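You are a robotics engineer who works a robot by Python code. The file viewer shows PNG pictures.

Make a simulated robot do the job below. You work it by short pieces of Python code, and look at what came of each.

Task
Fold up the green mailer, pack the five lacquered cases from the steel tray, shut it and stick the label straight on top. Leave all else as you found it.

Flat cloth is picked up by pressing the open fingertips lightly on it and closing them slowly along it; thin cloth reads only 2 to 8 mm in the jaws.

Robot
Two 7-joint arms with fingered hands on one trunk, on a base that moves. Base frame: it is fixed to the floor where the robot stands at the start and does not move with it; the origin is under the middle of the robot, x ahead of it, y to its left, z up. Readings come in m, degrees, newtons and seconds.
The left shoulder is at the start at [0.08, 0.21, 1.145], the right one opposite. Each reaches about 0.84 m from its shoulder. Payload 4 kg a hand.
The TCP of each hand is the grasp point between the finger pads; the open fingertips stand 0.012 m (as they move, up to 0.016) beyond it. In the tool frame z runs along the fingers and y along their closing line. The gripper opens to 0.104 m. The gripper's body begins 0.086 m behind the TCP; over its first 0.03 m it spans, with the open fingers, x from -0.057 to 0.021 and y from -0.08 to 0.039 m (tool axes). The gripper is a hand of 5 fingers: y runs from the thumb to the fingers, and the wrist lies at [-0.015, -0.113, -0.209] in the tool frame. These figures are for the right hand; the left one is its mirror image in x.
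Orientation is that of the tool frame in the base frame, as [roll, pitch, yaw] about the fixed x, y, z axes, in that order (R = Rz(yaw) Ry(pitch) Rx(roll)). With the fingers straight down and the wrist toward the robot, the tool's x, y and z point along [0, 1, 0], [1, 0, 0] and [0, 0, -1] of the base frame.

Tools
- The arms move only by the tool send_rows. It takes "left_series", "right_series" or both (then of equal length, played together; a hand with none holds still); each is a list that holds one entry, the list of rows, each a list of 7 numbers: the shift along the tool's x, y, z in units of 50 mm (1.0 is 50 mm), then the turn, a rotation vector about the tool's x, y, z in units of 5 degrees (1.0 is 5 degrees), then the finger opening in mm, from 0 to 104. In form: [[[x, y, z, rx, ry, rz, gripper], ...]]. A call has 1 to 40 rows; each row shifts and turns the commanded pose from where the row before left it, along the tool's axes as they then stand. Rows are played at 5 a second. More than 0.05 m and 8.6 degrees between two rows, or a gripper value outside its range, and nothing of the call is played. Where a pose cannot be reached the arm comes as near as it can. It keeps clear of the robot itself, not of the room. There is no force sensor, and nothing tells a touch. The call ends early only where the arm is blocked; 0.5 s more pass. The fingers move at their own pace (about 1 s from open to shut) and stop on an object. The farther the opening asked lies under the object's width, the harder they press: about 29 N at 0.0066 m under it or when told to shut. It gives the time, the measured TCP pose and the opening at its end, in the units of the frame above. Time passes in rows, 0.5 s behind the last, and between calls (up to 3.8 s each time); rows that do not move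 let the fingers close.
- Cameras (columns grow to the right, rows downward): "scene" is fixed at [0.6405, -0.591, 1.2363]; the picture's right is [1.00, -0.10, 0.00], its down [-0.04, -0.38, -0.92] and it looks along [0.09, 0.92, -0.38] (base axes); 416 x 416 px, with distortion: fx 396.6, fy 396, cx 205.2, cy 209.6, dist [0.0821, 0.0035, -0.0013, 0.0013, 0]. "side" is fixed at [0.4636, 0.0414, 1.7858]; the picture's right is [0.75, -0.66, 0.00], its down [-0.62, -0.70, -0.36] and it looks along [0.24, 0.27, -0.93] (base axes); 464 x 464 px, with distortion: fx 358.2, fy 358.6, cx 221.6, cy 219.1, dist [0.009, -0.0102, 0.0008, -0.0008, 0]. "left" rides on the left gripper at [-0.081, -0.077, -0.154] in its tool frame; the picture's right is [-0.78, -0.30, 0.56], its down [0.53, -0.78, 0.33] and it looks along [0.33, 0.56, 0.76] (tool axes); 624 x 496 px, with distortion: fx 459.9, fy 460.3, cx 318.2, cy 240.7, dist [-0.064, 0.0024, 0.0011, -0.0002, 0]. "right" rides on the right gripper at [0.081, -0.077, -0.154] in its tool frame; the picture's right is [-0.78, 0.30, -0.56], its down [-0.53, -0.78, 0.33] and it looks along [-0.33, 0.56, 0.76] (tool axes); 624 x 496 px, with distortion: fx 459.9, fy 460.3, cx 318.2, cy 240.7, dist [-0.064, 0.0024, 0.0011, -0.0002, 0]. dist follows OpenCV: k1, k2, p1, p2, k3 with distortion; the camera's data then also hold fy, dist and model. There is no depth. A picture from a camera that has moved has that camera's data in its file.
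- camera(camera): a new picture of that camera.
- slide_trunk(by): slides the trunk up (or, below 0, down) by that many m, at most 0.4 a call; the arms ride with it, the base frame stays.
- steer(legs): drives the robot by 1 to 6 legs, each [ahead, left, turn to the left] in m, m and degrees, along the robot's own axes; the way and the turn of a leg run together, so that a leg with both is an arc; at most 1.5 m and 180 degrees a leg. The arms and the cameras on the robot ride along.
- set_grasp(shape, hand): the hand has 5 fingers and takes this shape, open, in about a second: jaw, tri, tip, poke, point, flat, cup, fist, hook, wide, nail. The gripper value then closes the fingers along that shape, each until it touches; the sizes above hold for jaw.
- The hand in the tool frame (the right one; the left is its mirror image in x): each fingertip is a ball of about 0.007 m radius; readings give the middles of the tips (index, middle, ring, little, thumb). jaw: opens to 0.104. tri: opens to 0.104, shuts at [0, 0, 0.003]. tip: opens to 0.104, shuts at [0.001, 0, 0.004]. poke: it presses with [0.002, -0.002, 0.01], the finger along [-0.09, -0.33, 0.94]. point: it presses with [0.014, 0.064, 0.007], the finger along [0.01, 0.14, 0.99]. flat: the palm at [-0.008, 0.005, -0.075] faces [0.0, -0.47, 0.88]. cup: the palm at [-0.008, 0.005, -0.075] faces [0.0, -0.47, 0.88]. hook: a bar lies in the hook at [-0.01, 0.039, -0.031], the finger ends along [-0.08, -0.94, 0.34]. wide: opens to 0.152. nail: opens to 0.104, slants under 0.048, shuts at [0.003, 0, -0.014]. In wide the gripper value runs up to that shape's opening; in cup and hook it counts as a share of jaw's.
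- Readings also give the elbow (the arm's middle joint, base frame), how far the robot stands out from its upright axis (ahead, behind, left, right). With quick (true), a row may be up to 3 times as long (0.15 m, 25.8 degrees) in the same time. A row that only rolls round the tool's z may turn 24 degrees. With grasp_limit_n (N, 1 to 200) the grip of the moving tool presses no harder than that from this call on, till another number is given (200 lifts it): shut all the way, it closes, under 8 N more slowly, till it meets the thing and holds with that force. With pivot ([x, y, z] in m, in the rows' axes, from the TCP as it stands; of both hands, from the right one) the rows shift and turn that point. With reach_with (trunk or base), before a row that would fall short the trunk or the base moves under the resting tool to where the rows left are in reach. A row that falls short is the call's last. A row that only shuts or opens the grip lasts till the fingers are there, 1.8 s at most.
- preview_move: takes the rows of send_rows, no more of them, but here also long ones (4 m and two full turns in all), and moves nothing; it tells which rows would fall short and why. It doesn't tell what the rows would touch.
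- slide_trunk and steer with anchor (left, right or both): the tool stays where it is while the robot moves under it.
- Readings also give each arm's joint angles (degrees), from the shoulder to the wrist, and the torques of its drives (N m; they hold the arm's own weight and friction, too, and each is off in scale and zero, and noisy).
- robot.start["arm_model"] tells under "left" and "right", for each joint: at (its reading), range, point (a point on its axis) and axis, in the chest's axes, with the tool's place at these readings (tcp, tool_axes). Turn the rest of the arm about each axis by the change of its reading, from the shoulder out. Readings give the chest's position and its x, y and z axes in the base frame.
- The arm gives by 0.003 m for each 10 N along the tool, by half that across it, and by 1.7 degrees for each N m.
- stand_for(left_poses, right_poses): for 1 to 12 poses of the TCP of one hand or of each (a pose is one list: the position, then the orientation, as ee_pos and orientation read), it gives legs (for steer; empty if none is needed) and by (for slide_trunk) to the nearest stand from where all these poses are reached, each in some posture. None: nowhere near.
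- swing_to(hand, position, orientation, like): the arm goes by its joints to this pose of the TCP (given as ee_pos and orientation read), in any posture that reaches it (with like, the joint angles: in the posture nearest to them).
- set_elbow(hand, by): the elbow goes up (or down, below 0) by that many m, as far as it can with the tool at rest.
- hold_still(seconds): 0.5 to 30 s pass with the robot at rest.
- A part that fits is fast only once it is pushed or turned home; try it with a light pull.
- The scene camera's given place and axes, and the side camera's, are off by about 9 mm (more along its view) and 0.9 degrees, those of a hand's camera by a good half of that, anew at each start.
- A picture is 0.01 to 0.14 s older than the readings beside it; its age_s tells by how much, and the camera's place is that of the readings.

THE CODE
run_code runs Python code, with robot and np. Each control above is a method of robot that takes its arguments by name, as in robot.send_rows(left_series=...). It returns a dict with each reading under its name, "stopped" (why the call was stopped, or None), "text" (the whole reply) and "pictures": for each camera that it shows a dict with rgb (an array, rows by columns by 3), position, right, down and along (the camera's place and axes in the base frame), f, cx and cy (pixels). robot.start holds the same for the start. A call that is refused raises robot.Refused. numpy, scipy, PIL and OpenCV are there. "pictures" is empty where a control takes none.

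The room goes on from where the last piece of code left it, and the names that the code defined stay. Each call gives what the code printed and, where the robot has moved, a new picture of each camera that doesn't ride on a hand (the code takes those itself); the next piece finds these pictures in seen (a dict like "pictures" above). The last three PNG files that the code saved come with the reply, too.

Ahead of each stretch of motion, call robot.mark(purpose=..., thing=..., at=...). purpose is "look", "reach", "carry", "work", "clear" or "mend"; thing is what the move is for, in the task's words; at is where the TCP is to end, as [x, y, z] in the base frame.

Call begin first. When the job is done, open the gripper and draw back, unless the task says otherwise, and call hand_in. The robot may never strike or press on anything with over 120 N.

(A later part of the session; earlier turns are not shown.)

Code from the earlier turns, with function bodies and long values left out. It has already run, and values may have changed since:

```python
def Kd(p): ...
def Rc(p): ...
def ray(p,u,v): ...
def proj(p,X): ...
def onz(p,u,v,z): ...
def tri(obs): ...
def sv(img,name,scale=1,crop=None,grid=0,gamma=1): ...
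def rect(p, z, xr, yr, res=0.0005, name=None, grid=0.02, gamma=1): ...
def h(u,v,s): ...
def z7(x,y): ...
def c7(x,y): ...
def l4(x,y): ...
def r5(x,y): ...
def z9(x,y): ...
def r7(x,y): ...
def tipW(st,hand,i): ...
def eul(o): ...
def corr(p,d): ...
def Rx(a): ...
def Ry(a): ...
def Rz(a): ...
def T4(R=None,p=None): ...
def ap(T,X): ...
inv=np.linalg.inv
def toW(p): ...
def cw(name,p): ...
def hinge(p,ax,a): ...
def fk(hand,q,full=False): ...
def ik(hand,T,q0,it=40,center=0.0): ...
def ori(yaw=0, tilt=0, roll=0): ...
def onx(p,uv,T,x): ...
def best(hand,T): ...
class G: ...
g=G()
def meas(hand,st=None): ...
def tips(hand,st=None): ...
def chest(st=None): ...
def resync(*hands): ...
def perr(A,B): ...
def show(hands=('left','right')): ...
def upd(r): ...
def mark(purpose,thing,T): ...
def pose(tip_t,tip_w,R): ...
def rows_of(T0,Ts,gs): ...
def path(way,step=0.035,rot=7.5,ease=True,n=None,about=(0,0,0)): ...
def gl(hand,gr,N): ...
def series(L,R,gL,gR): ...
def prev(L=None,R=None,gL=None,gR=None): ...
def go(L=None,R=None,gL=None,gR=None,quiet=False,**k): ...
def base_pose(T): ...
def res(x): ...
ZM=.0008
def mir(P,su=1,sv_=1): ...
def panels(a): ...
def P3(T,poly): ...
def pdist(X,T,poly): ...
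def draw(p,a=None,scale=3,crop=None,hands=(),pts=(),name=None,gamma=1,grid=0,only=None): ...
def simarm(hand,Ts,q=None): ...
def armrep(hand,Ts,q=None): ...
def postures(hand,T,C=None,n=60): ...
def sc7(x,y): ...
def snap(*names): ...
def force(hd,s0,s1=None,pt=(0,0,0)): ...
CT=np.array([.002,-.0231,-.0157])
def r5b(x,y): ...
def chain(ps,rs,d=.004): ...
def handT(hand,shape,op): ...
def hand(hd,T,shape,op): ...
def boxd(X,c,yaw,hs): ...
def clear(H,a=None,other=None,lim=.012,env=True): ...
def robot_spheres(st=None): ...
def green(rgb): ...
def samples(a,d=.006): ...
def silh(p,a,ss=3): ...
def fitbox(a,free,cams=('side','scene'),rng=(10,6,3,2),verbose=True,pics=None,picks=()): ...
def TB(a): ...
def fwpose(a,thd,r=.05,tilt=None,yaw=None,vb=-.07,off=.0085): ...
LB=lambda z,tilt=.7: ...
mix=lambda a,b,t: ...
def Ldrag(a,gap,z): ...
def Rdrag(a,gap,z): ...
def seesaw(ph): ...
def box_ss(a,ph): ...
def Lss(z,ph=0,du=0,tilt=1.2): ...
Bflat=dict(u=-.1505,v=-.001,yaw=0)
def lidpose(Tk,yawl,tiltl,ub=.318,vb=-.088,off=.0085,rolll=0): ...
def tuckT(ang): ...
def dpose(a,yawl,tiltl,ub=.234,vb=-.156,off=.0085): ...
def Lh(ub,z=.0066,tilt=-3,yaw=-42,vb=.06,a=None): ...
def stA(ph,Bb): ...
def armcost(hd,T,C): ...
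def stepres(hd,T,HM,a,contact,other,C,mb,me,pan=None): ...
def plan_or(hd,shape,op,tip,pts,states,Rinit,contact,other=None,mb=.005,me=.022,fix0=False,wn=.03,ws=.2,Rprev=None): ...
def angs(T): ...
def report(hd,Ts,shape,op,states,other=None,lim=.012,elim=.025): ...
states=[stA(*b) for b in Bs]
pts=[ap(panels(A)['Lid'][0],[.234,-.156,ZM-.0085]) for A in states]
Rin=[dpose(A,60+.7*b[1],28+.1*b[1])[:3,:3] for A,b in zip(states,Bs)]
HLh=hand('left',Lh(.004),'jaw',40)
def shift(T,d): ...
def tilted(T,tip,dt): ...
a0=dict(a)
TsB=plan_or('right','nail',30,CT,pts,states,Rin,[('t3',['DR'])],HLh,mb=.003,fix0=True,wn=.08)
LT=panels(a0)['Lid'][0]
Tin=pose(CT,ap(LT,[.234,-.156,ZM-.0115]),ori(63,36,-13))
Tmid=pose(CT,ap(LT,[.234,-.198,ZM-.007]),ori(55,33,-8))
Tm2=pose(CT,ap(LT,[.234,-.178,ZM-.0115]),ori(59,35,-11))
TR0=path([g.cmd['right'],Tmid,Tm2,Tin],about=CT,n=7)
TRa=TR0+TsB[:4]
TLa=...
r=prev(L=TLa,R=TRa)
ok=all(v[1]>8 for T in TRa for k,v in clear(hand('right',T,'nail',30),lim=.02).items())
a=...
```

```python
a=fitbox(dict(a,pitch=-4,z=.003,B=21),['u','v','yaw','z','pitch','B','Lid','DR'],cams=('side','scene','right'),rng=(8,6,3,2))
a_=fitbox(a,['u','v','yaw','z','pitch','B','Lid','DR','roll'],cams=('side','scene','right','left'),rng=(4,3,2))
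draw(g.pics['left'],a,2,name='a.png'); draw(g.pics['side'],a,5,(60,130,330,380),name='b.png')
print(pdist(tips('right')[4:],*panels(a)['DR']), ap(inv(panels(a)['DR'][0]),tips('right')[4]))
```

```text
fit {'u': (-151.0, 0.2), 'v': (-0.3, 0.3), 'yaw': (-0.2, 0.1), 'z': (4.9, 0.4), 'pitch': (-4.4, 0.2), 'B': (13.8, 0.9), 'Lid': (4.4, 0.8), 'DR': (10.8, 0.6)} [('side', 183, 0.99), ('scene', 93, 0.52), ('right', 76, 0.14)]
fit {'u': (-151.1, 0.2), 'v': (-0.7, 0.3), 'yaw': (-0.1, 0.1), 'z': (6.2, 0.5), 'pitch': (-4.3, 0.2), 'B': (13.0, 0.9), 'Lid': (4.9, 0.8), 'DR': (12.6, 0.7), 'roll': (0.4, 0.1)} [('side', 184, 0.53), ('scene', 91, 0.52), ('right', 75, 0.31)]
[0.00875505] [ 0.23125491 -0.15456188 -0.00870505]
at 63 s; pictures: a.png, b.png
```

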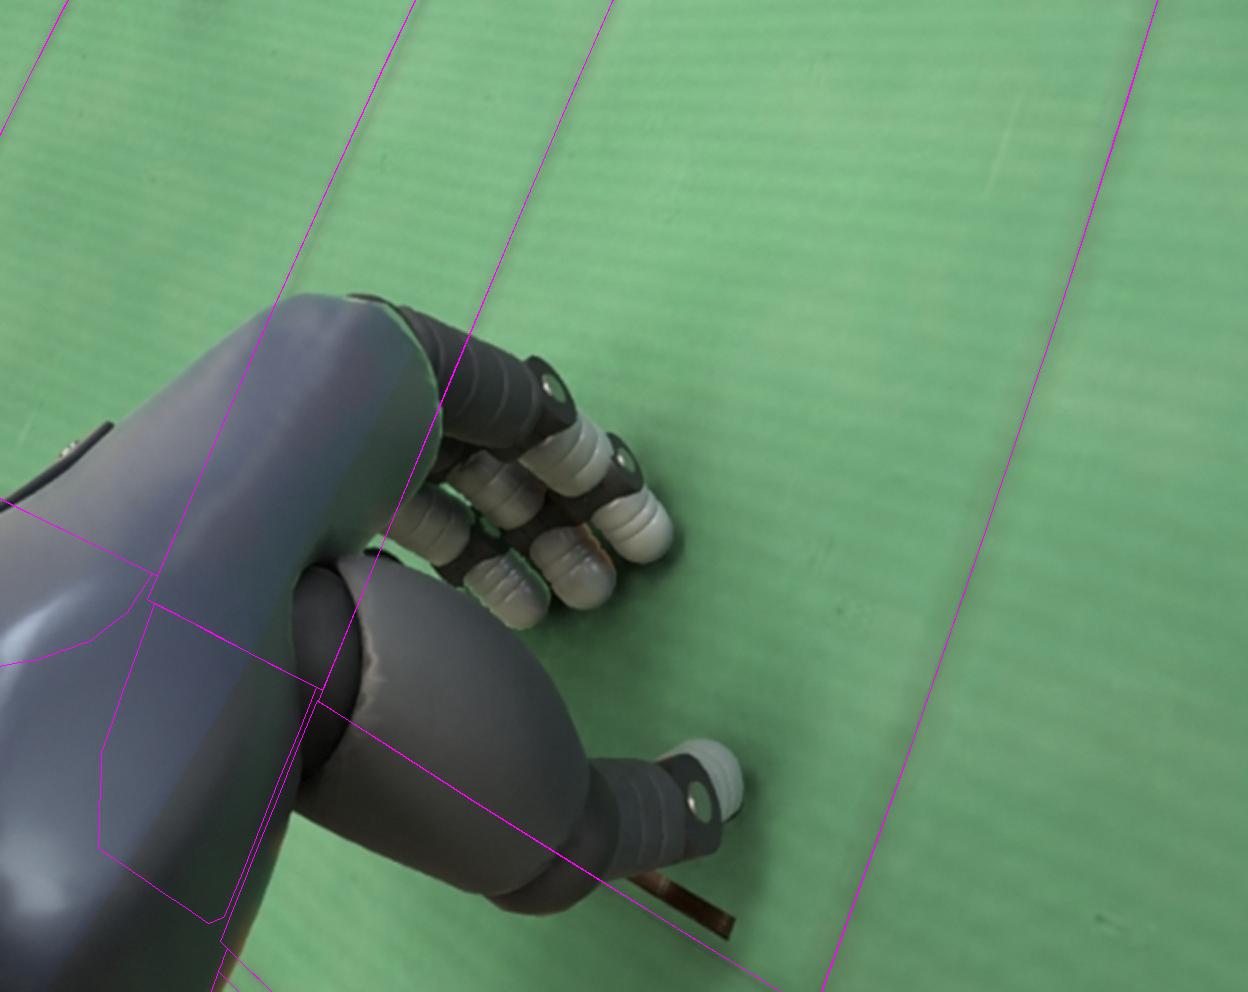

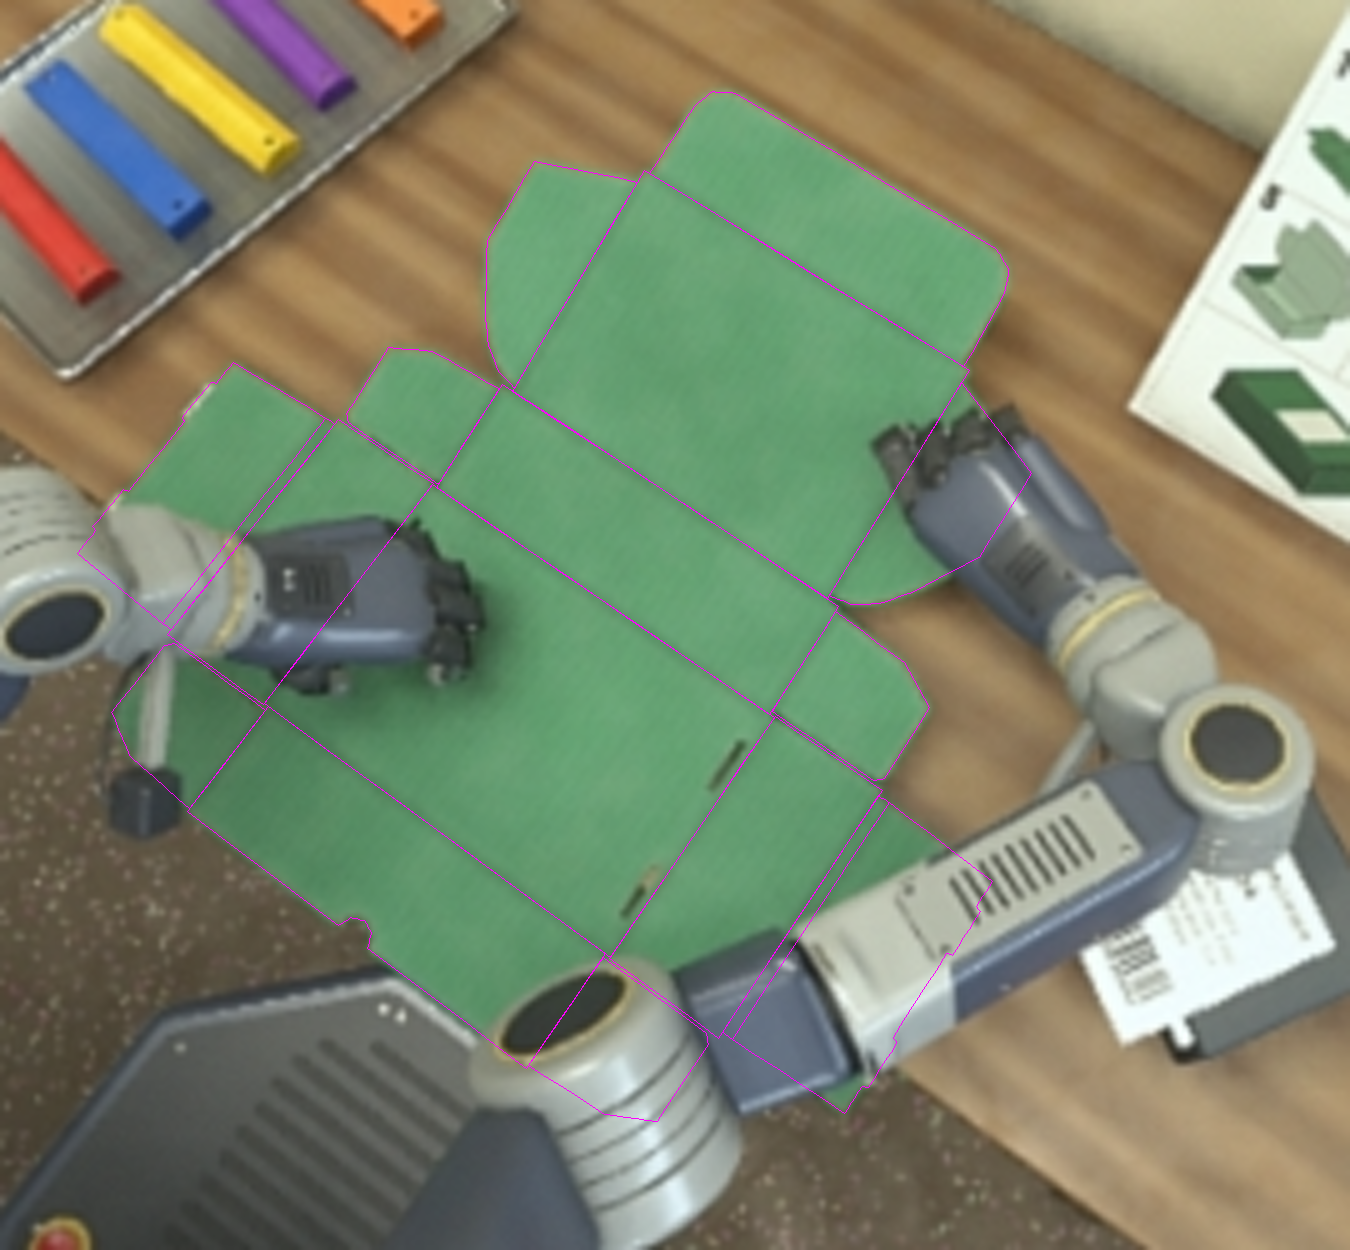

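```python
TLb=[Lh(.012,.006,yaw=-40),Lh(.022,.0056,yaw=-38),Lh(.03,.0053,yaw=-36)]
TRb=[shift(T,[0,.001*min(i+1,3),0]) for i,T in enumerate(TsB[4:8])]
TRb=[g.cmd['right']]+path([g.cmd['right']]+TRb,about=CT,n=7)
r=prev(L=TLb,R=TRb)
if 'short' not in r['text']:
    mark('work','green mailer back wall',TRb[-1]); go(L=TLb,R=TRb); snap()
    a=fitbox(dict(Bflat,B=50,Lid=12,DR=18),['u','v','yaw','z','pitch','B','Lid','DR'],cams=('side','scene','right'),rng=(14,10,6,3,2))
    draw(g.pics['right'],a,2,name='a.png'); draw(g.pics['scene'],a,5,(20,100,280,330),name='b.png',gamma=1.3); draw(g.pics['side'],a,5,(60,130,330,380),name='c.png')
```

```text
preview: every row is in reach
left fingertips at the last pose, as now bent (base frame): [[0.506, 0.363, 0.826], [0.511, 0.379, 0.827], [0.52, 0.392, 0.83], [0.529, 0.406, 0.842], [0.458, 0.39, 0.83]]
right fingertips at the last pose, as now bent (base frame): [[0.657, 0.235, 0.972], [0.661, 0.194, 0.991], [0.668, 0.189, 1.007], [0.672, 0.186, 1.02], [0.683, 0.199, 0.96]]
t 64.9 stopped None chest [-0.558  0.002  0.393]
left tcp [-0.1481  0.063   0.0142] err [ 0.5 -2.9  3.5] [-0.3 -0.6 -0.3] gap 0.039 q [32.5, 4.9, -51.0, 109.9, 13.3, -79.2, -15.1] elbow [-0.479  0.231  0.094]
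   tips [[-0.1292, 0.0415, 0.0094], [-0.1197, 0.0557, 0.0091], [-0.1096, 0.068, 0.0129], [-0.0983, 0.0795, 0.0253], [-0.1712, 0.0791, 0.0128]]
   tool tips [[-0.0062, 0.0281, 0.0037], [0.0109, 0.0274, 0.004], [0.0268, 0.0281, 0.0002], [0.0428, 0.0299, -0.0122], [-0.0006, -0.0281, 0.0025]] tau [0.37, 2.54, 0.74, 2.14, -0.63, -0.4, -0.02]
right tcp [ 0.0065 -0.1267  0.1372] err [-0.3 -0.6 -1.6] [0.2 0.  0.1] gap 0.0301 q [-10.2, 36.7, 43.5, 75.7, 54.0, -107.6, -135.8] elbow [-0.319 -0.166  0.143]
   tips [[-0.0127, -0.1133, 0.1489], [-0.0176, -0.1541, 0.1676], [-0.0136, -0.1596, 0.184], [-0.0105, -0.1641, 0.1965], [0.003, -0.155, 0.1361]]
   tool tips [[0.0022, 0.0229, -0.0125], [-0.0091, -0.0048, -0.0463], [-0.0245, -0.0063, -0.0551], [-0.0362, -0.0077, -0.0619], [0.0033, -0.0233, -0.016]] tau [-0.09, 13.34, -1.97, 4.75, 1.65, -0.1, -0.15]
fit {'u': (-146.9, 0.2), 'v': (1.5, 0.3), 'yaw': (-0.6, 0.1), 'z': (1.3, 0.2), 'pitch': (0.1, 0.2), 'B': (53.5, 0.5), 'Lid': (10.4, 0.5), 'DR': (16.1, 0.5)} [('side', 171, 0.5), ('scene', 147, 0.94), ('right', 78, 0.25)]
at 65 s; pictures: scene, side, a.png, b.png, c.png
```

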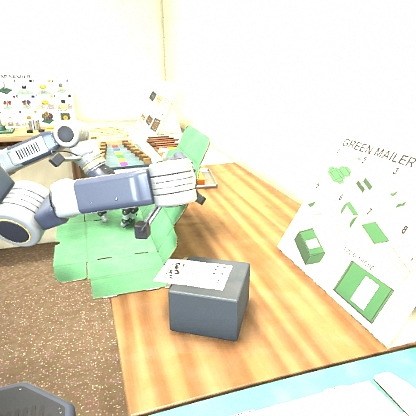

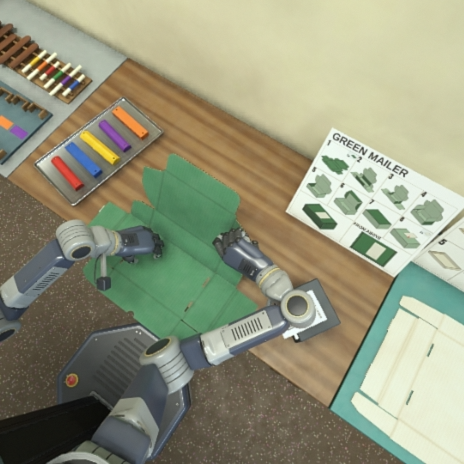

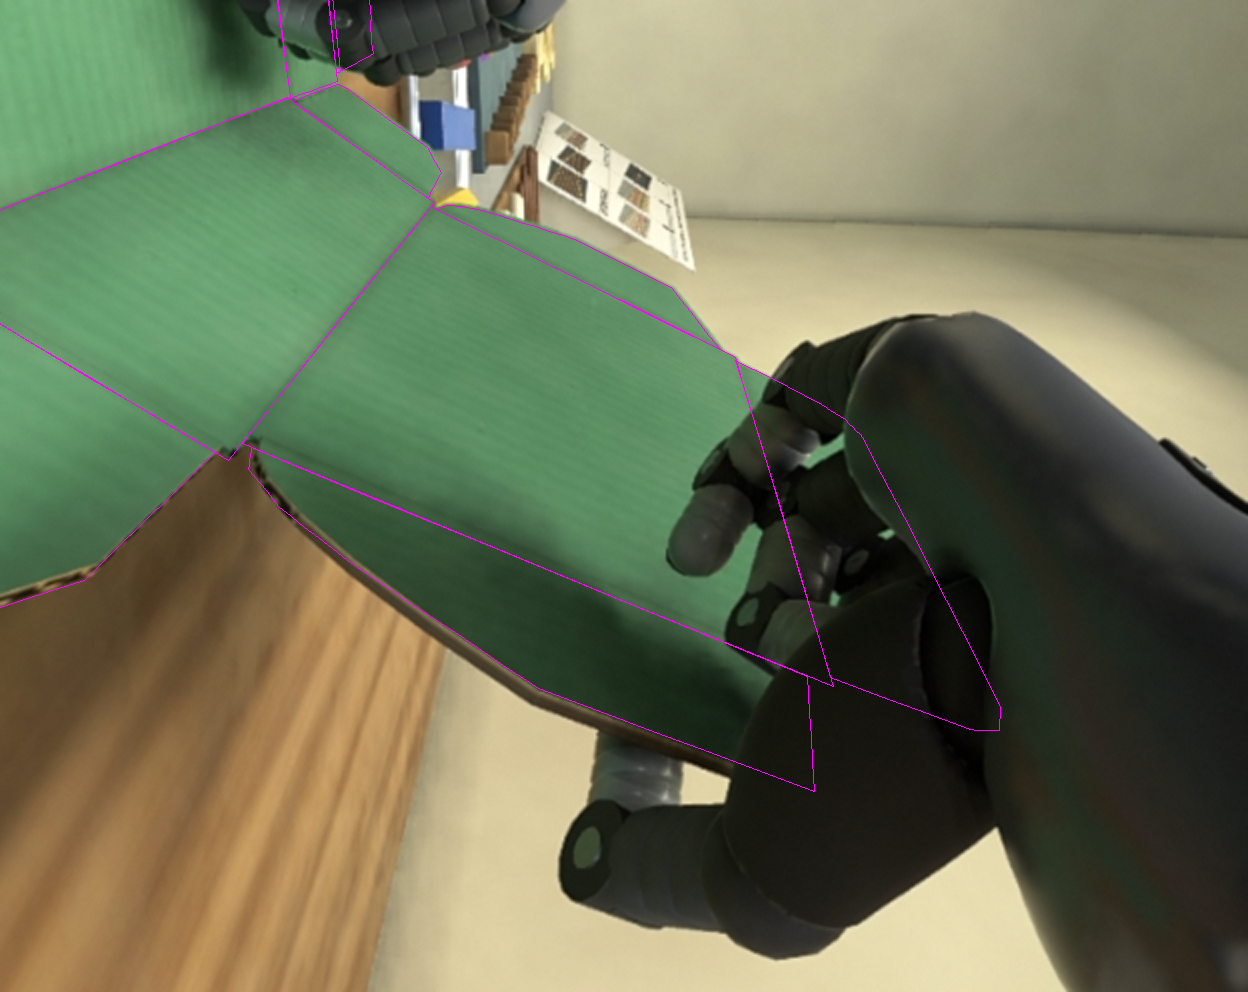

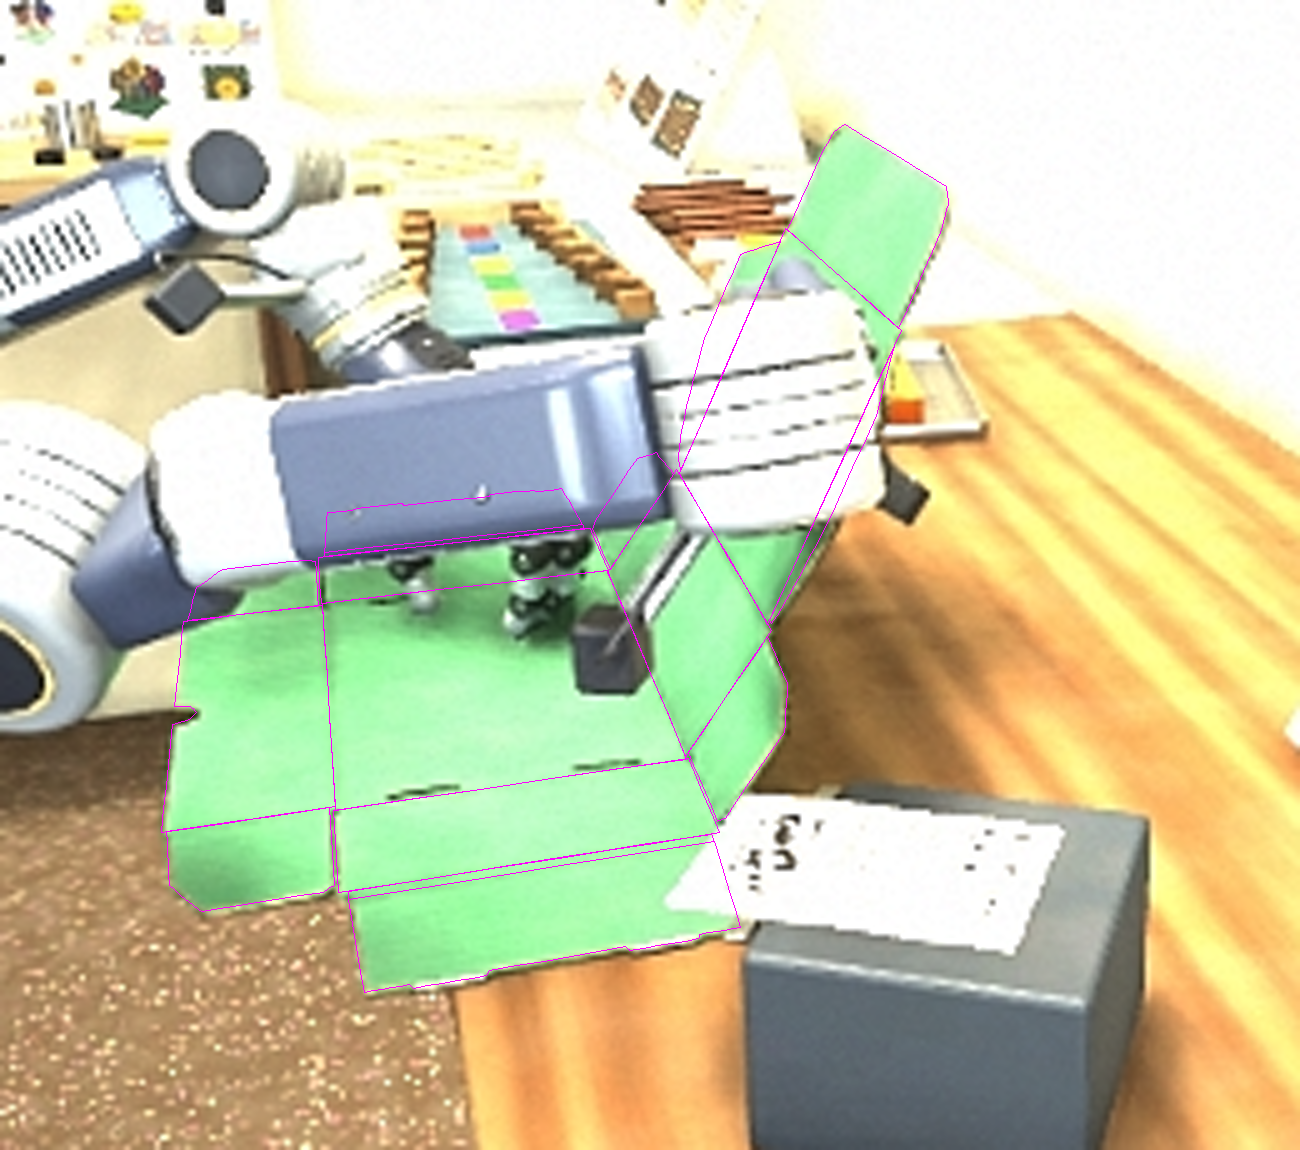

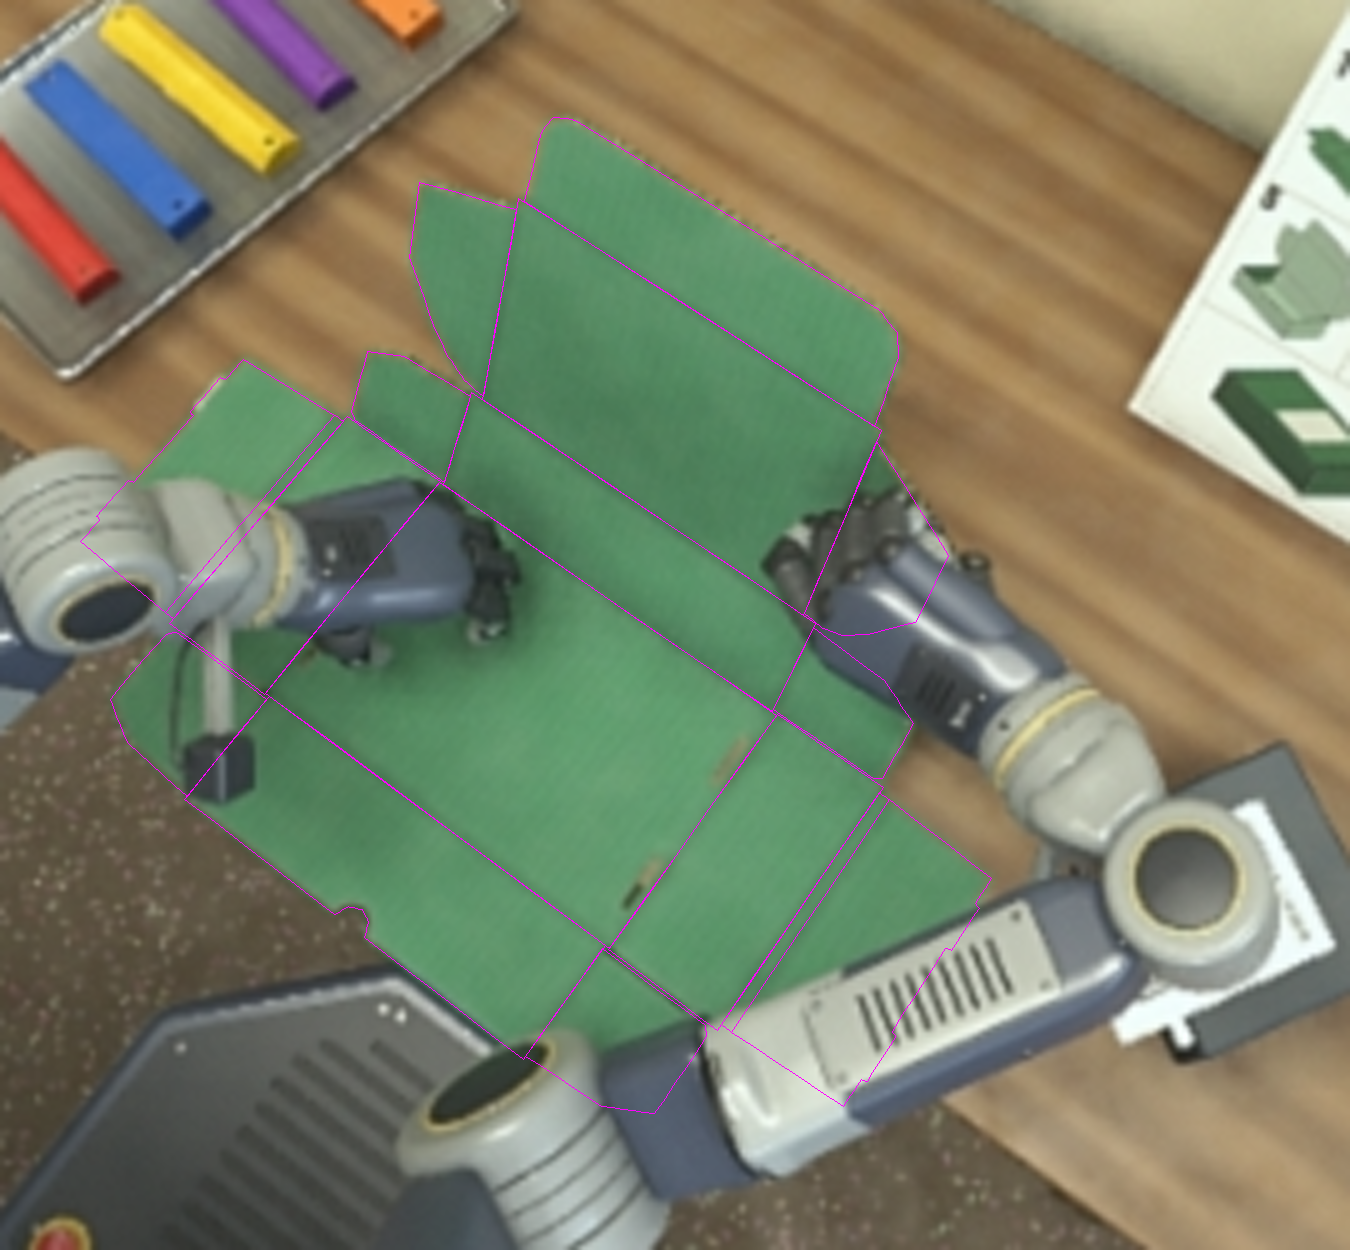

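```python
Bf=dict(u=-.147,v=.0015,yaw=-.6)
fl=ap(inv(panels(dict(Bf,B=53.5,Lid=10.4,DR=16.1))['DR'][0]),ap(g.cmd['right'],CT)); print(fl)
Bs=[61,69,77,85,92,99,104,108]; states=[dict(Bf,B=b,Lid=10.5,DR=16.1) for b in Bs]
pts=[ap(panels(A)['DR'][0],fl) for A in states]
TLc=[Lh(u,z,-3,yw,vb,Bf) for u,z,yw,vb in [(.024,.0053,-31,.06),(.018,.0053,-25,.06),(.012,.0052,-19,.06),(.007,.005,-13,.06),(.004,.005,-9,.06),(.003,.005,-8,.06),(.003,.005,-8,.06),(.003,.005,-8,.06)]]
HLs=[hand('left',T,'jaw',40) for T in TLc]
Rin=[ori(91+(b-54)*.35,29-(b-54)*.1,-53-(b-54)*.5) for b in Bs]
TRc=plan_or('right','nail',30,CT,pts,states,Rin,[('t3',['DR'])],HLs,mb=.004,wn=.05,Rprev=g.cmd['right'][:3,:3])
report('right',TRc,'nail',30,states,HLs); report('left',TLc,'jaw',40,states)
armrep('right',TRc); r=prev(L=TLc,R=TRc)
```

```text
[ 0.23415665 -0.15297051 -0.00901396]
0 (94, 29, -57) {'DR': ('t3', 1.7)}
1 (96, 28, -61) {'DR': ('t3', 1.7)}
2 (99, 27, -66) {'DR': ('t3', 1.7)}
3 (102, 26, -71) {'DR': ('t3', 1.7)}
4 (103, 28, -76) {'DR': ('t3', 1.7)}
5 (99, 35, -78) {'DR': ('t3', 1.6)}
6 (98, 36, -79) {'DR': ('t3', 1.6)}
7 (105, 28, -83) {'DR': ('t3', 1.6)}
0 (-32, -3, 0) {'base': ('i3', -3.3), 'table': ('i3', -2.2)}
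1 (-26, -3, 0) {'base': ('i3', -3.3), 'table': ('i3', -2.2)}
2 (-20, -3, 0) {'base': ('i3', -3.4), 'table': ('i3', -2.3)}
3 (-14, -3, 0) {'base': ('i3', -3.5), 'table': ('i3', -2.5)}
4 (-10, -3, 0) {'base': ('i3', -3.5), 'table': ('i3', -2.5)}
5 (-9, -3, 0) {'base': ('i3', -3.6), 'table': ('i3', -2.5)}
6 (-9, -3, 0) {'base': ('i3', -3.6), 'table': ('i3', -2.5)}
7 (-9, -3, 0) {'base': ('i3', -3.6), 'Lid': ('palm', 5.1), 'table': ('i3', -2.5)}
right rows 8 maxerr 0.0 minmargin 5.8 q end [  24.    6.    4.   97.   91. -109. -161.] elbow [-0.47 -0.21  0.09] min elbow z 0.092
preview: every row is in reach
left fingertips at the last pose, as now bent (base frame): [[0.492, 0.359, 0.826], [0.491, 0.376, 0.826], [0.49, 0.391, 0.83], [0.492, 0.408, 0.842], [0.436, 0.36, 0.83]]
right fingertips at the last pose, as now bent (base frame): [[0.505, 0.195, 0.968], [0.51, 0.152, 0.981], [0.51, 0.145, 0.998], [0.508, 0.139, 1.011], [0.541, 0.166, 0.965]]
at 65 s; pictures: scene, side
```

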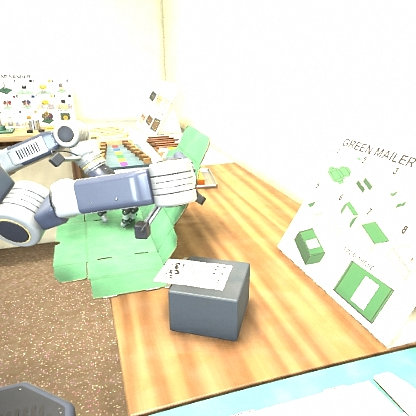

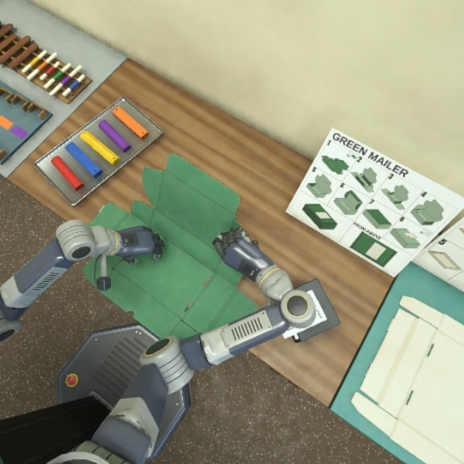

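```python
for i,o in zip(range(3,8),[(101,27,-70),(102,28,-75),(103,29,-79),(104,29,-81.5),(105,29,-83)]): TRc[i]=pose(CT,pts[i],ori(*o))
report('right',TRc[3:],'nail',30,states[3:],HLs[3:])
mark('work','green mailer back wall',TRc[-1]); go(L=TLc,R=TRc); snap()
a=fitbox(states[-1],['u','v','yaw','z','pitch','B','Lid','DR'],cams=('side','scene','right'),rng=(14,10,6,3,2))
draw(g.pics['right'],a,2,name='a.png'); draw(g.pics['scene'],a,5,(0,80,260,330),name='b.png',gamma=1.3)
```

```text
0 (101, 27, -70) {'DR': ('t3', 1.7)}
1 (102, 28, -75) {'DR': ('t3', 1.7)}
2 (103, 29, -79) {'DR': ('t3', 1.6)}
3 (104, 29, -82) {'DR': ('t3', 1.6)}
4 (105, 29, -83) {'DR': ('t3', 1.6)}
t 67.0 stopped None chest [-0.561  0.002  0.394]
left tcp [-0.1719  0.0533  0.0135] err [-0.4 -1.3  3.1] [-0.1 -0.6 -0.4] gap 0.0387 q [26.6, -1.9, -57.0, 113.8, -13.5, -80.2, 19.4] elbow [-0.509  0.215  0.096]
   tips [[-0.1474, 0.043, 0.0082], [-0.1444, 0.06, 0.0088], [-0.14, 0.0753, 0.0121], [-0.1352, 0.0908, 0.0244], [-0.1998, 0.0571, 0.0122]]
   tool tips [[-0.0063, 0.026, 0.0042], [0.011, 0.0263, 0.0036], [0.0268, 0.0281, 0.0002], [0.0428, 0.0299, -0.0122], [-0.0006, -0.0281, 0.0025]] tau [0.51, 1.29, 0.81, 1.91, -0.22, -0.1, -0.08]
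right tcp [-0.1458 -0.1257  0.1465] err [-0.2 -0.8  0.5] [-0.2  0.1 -0.2] gap 0.03 q [-0.9, 7.5, 32.3, 96.1, 87.9, -113.3, -161.4] elbow [-0.46  -0.196  0.097]
   tips [[-0.1707, -0.1179, 0.147], [-0.1745, -0.1608, 0.1603], [-0.178, -0.1675, 0.1765], [-0.1805, -0.1728, 0.1887], [-0.1408, -0.1533, 0.145]]
   tool tips [[0.0022, 0.0229, -0.0125], [-0.0091, -0.0048, -0.0463], [-0.0245, -0.0063, -0.0551], [-0.0362, -0.0077, -0.0619], [0.0018, -0.0235, -0.0153]] tau [0.29, 5.95, -0.69, 5.09, 1.21, -0.08, -0.08]
fit {'u': (-181.7, 0.2), 'v': (10.2, 0.3), 'yaw': (-17.6, 0.0), 'z': (3.3, 0.3), 'pitch': (0.4, 0.2), 'B': (66.2, 0.3), 'Lid': (60.4, 0.5), 'DR': (-18.5, 1.0)} [('side', 181, 1.78), ('scene', 289, 0.52), ('right', 41, 0.79)]
at 67 s; pictures: scene, side, a.png, b.png
```

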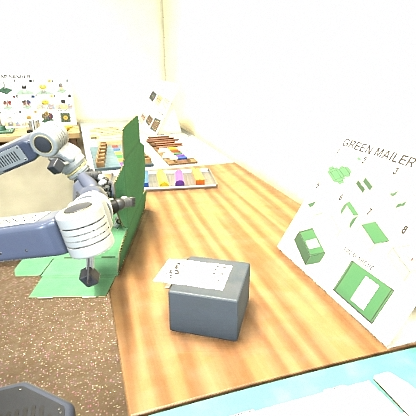

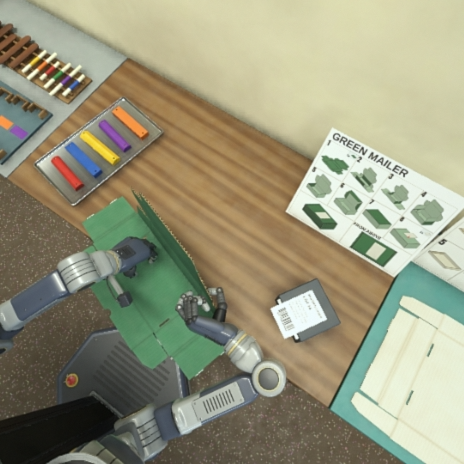

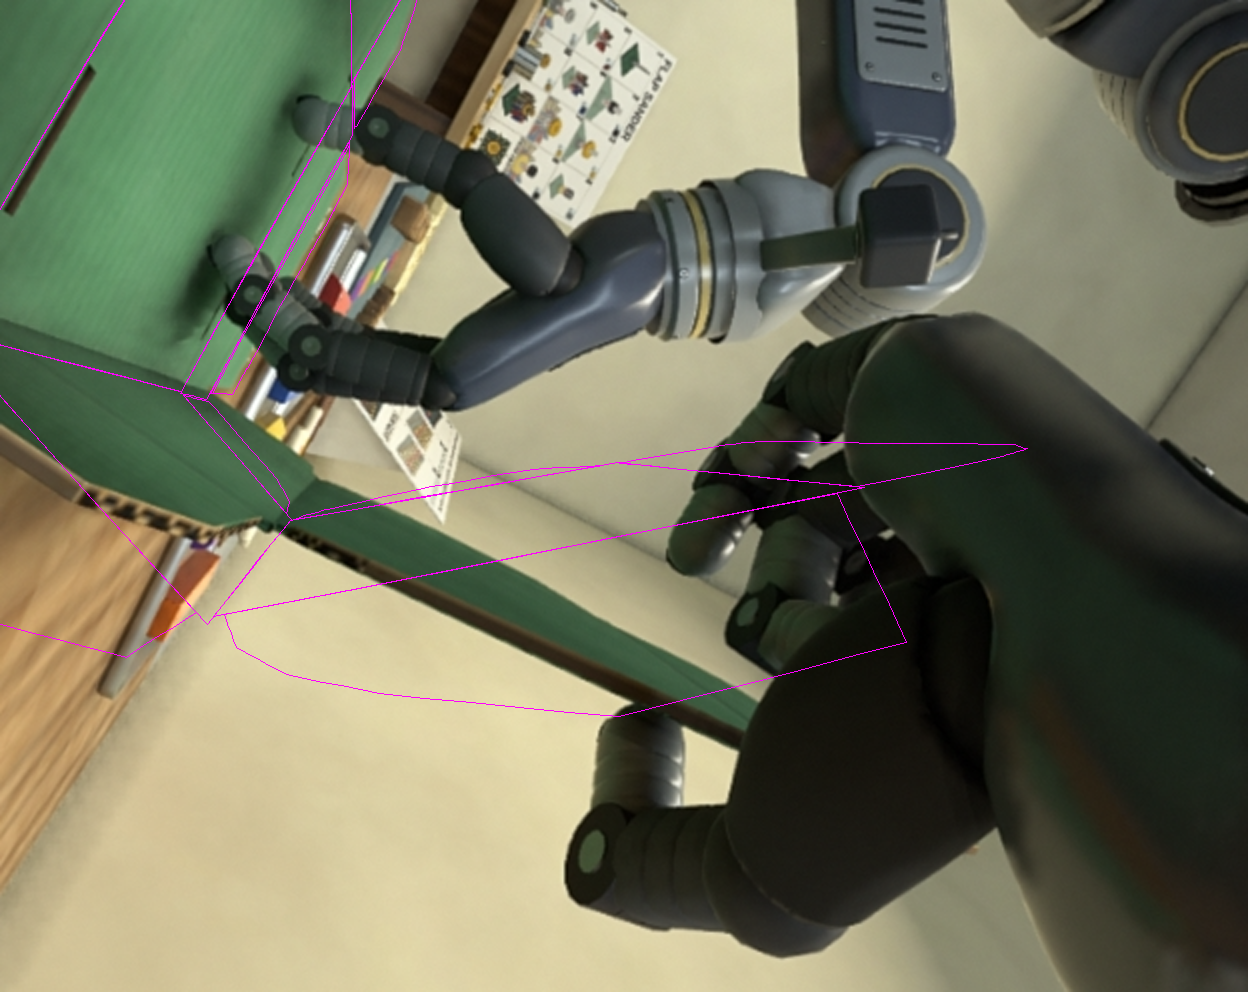

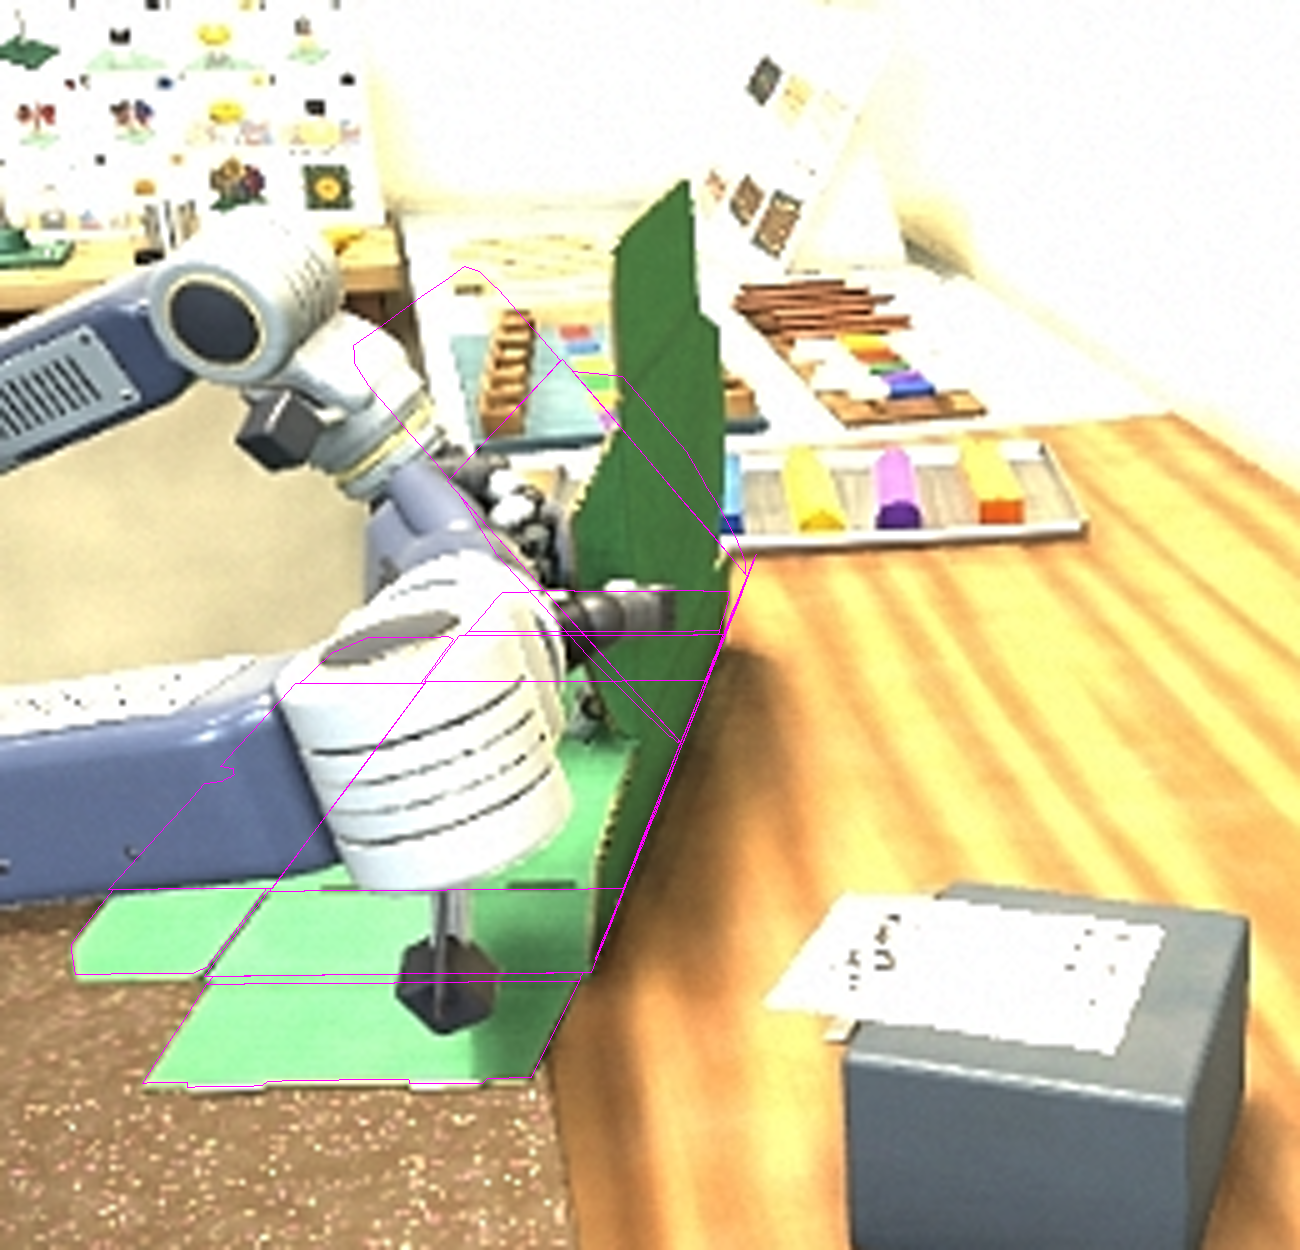

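```python
a=fitbox(dict(u=-.1817,v=.0102,yaw=-17.6,B=84,Lid=4,DR=8),['u','v','yaw','z','pitch','B','Lid','DR'],cams=('side','scene','right'),rng=(10,6,3,2))
draw(g.pics['right'],a,2,name='a.png'); draw(g.pics['scene'],a,5,(0,80,260,330),name='b.png',gamma=1.3); draw(g.pics['side'],a,5,(50,160,300,400),name='c.png')
print(ap(inv(panels(a)['DR'][0]),tips('right')).round(4)); print(ap(inv(panels(a)['base'][0]),tips('left')).round(4))
```

```text
fit {'u': (-182.7, 0.1), 'v': (14.2, 0.3), 'yaw': (-17.6, 0.0), 'z': (-0.5, 0.2), 'pitch': (1.9, 0.2), 'B': (81.6, 0.3), 'Lid': (9.9, 0.4), 'DR': (8.0, 0.5)} [('side', 202, 0.88), ('scene', 283, 0.52), ('right', 129, 0.45)]
[[ 0.2249 -0.1272  0.0351]
 [ 0.2383 -0.1676  0.0201]
 [ 0.2544 -0.1751  0.0205]
 [ 0.2667 -0.181   0.0206]
 [ 0.2233 -0.1463 -0.0073]]
[[ 0.0246  0.0381  0.0096]
 [ 0.0223  0.0553  0.0101]
 [ 0.0218  0.0712  0.0134]
 [ 0.0213  0.0874  0.0257]
 [-0.0297  0.0358  0.0117]]
at 67 s; pictures: a.png, b.png, c.png
```

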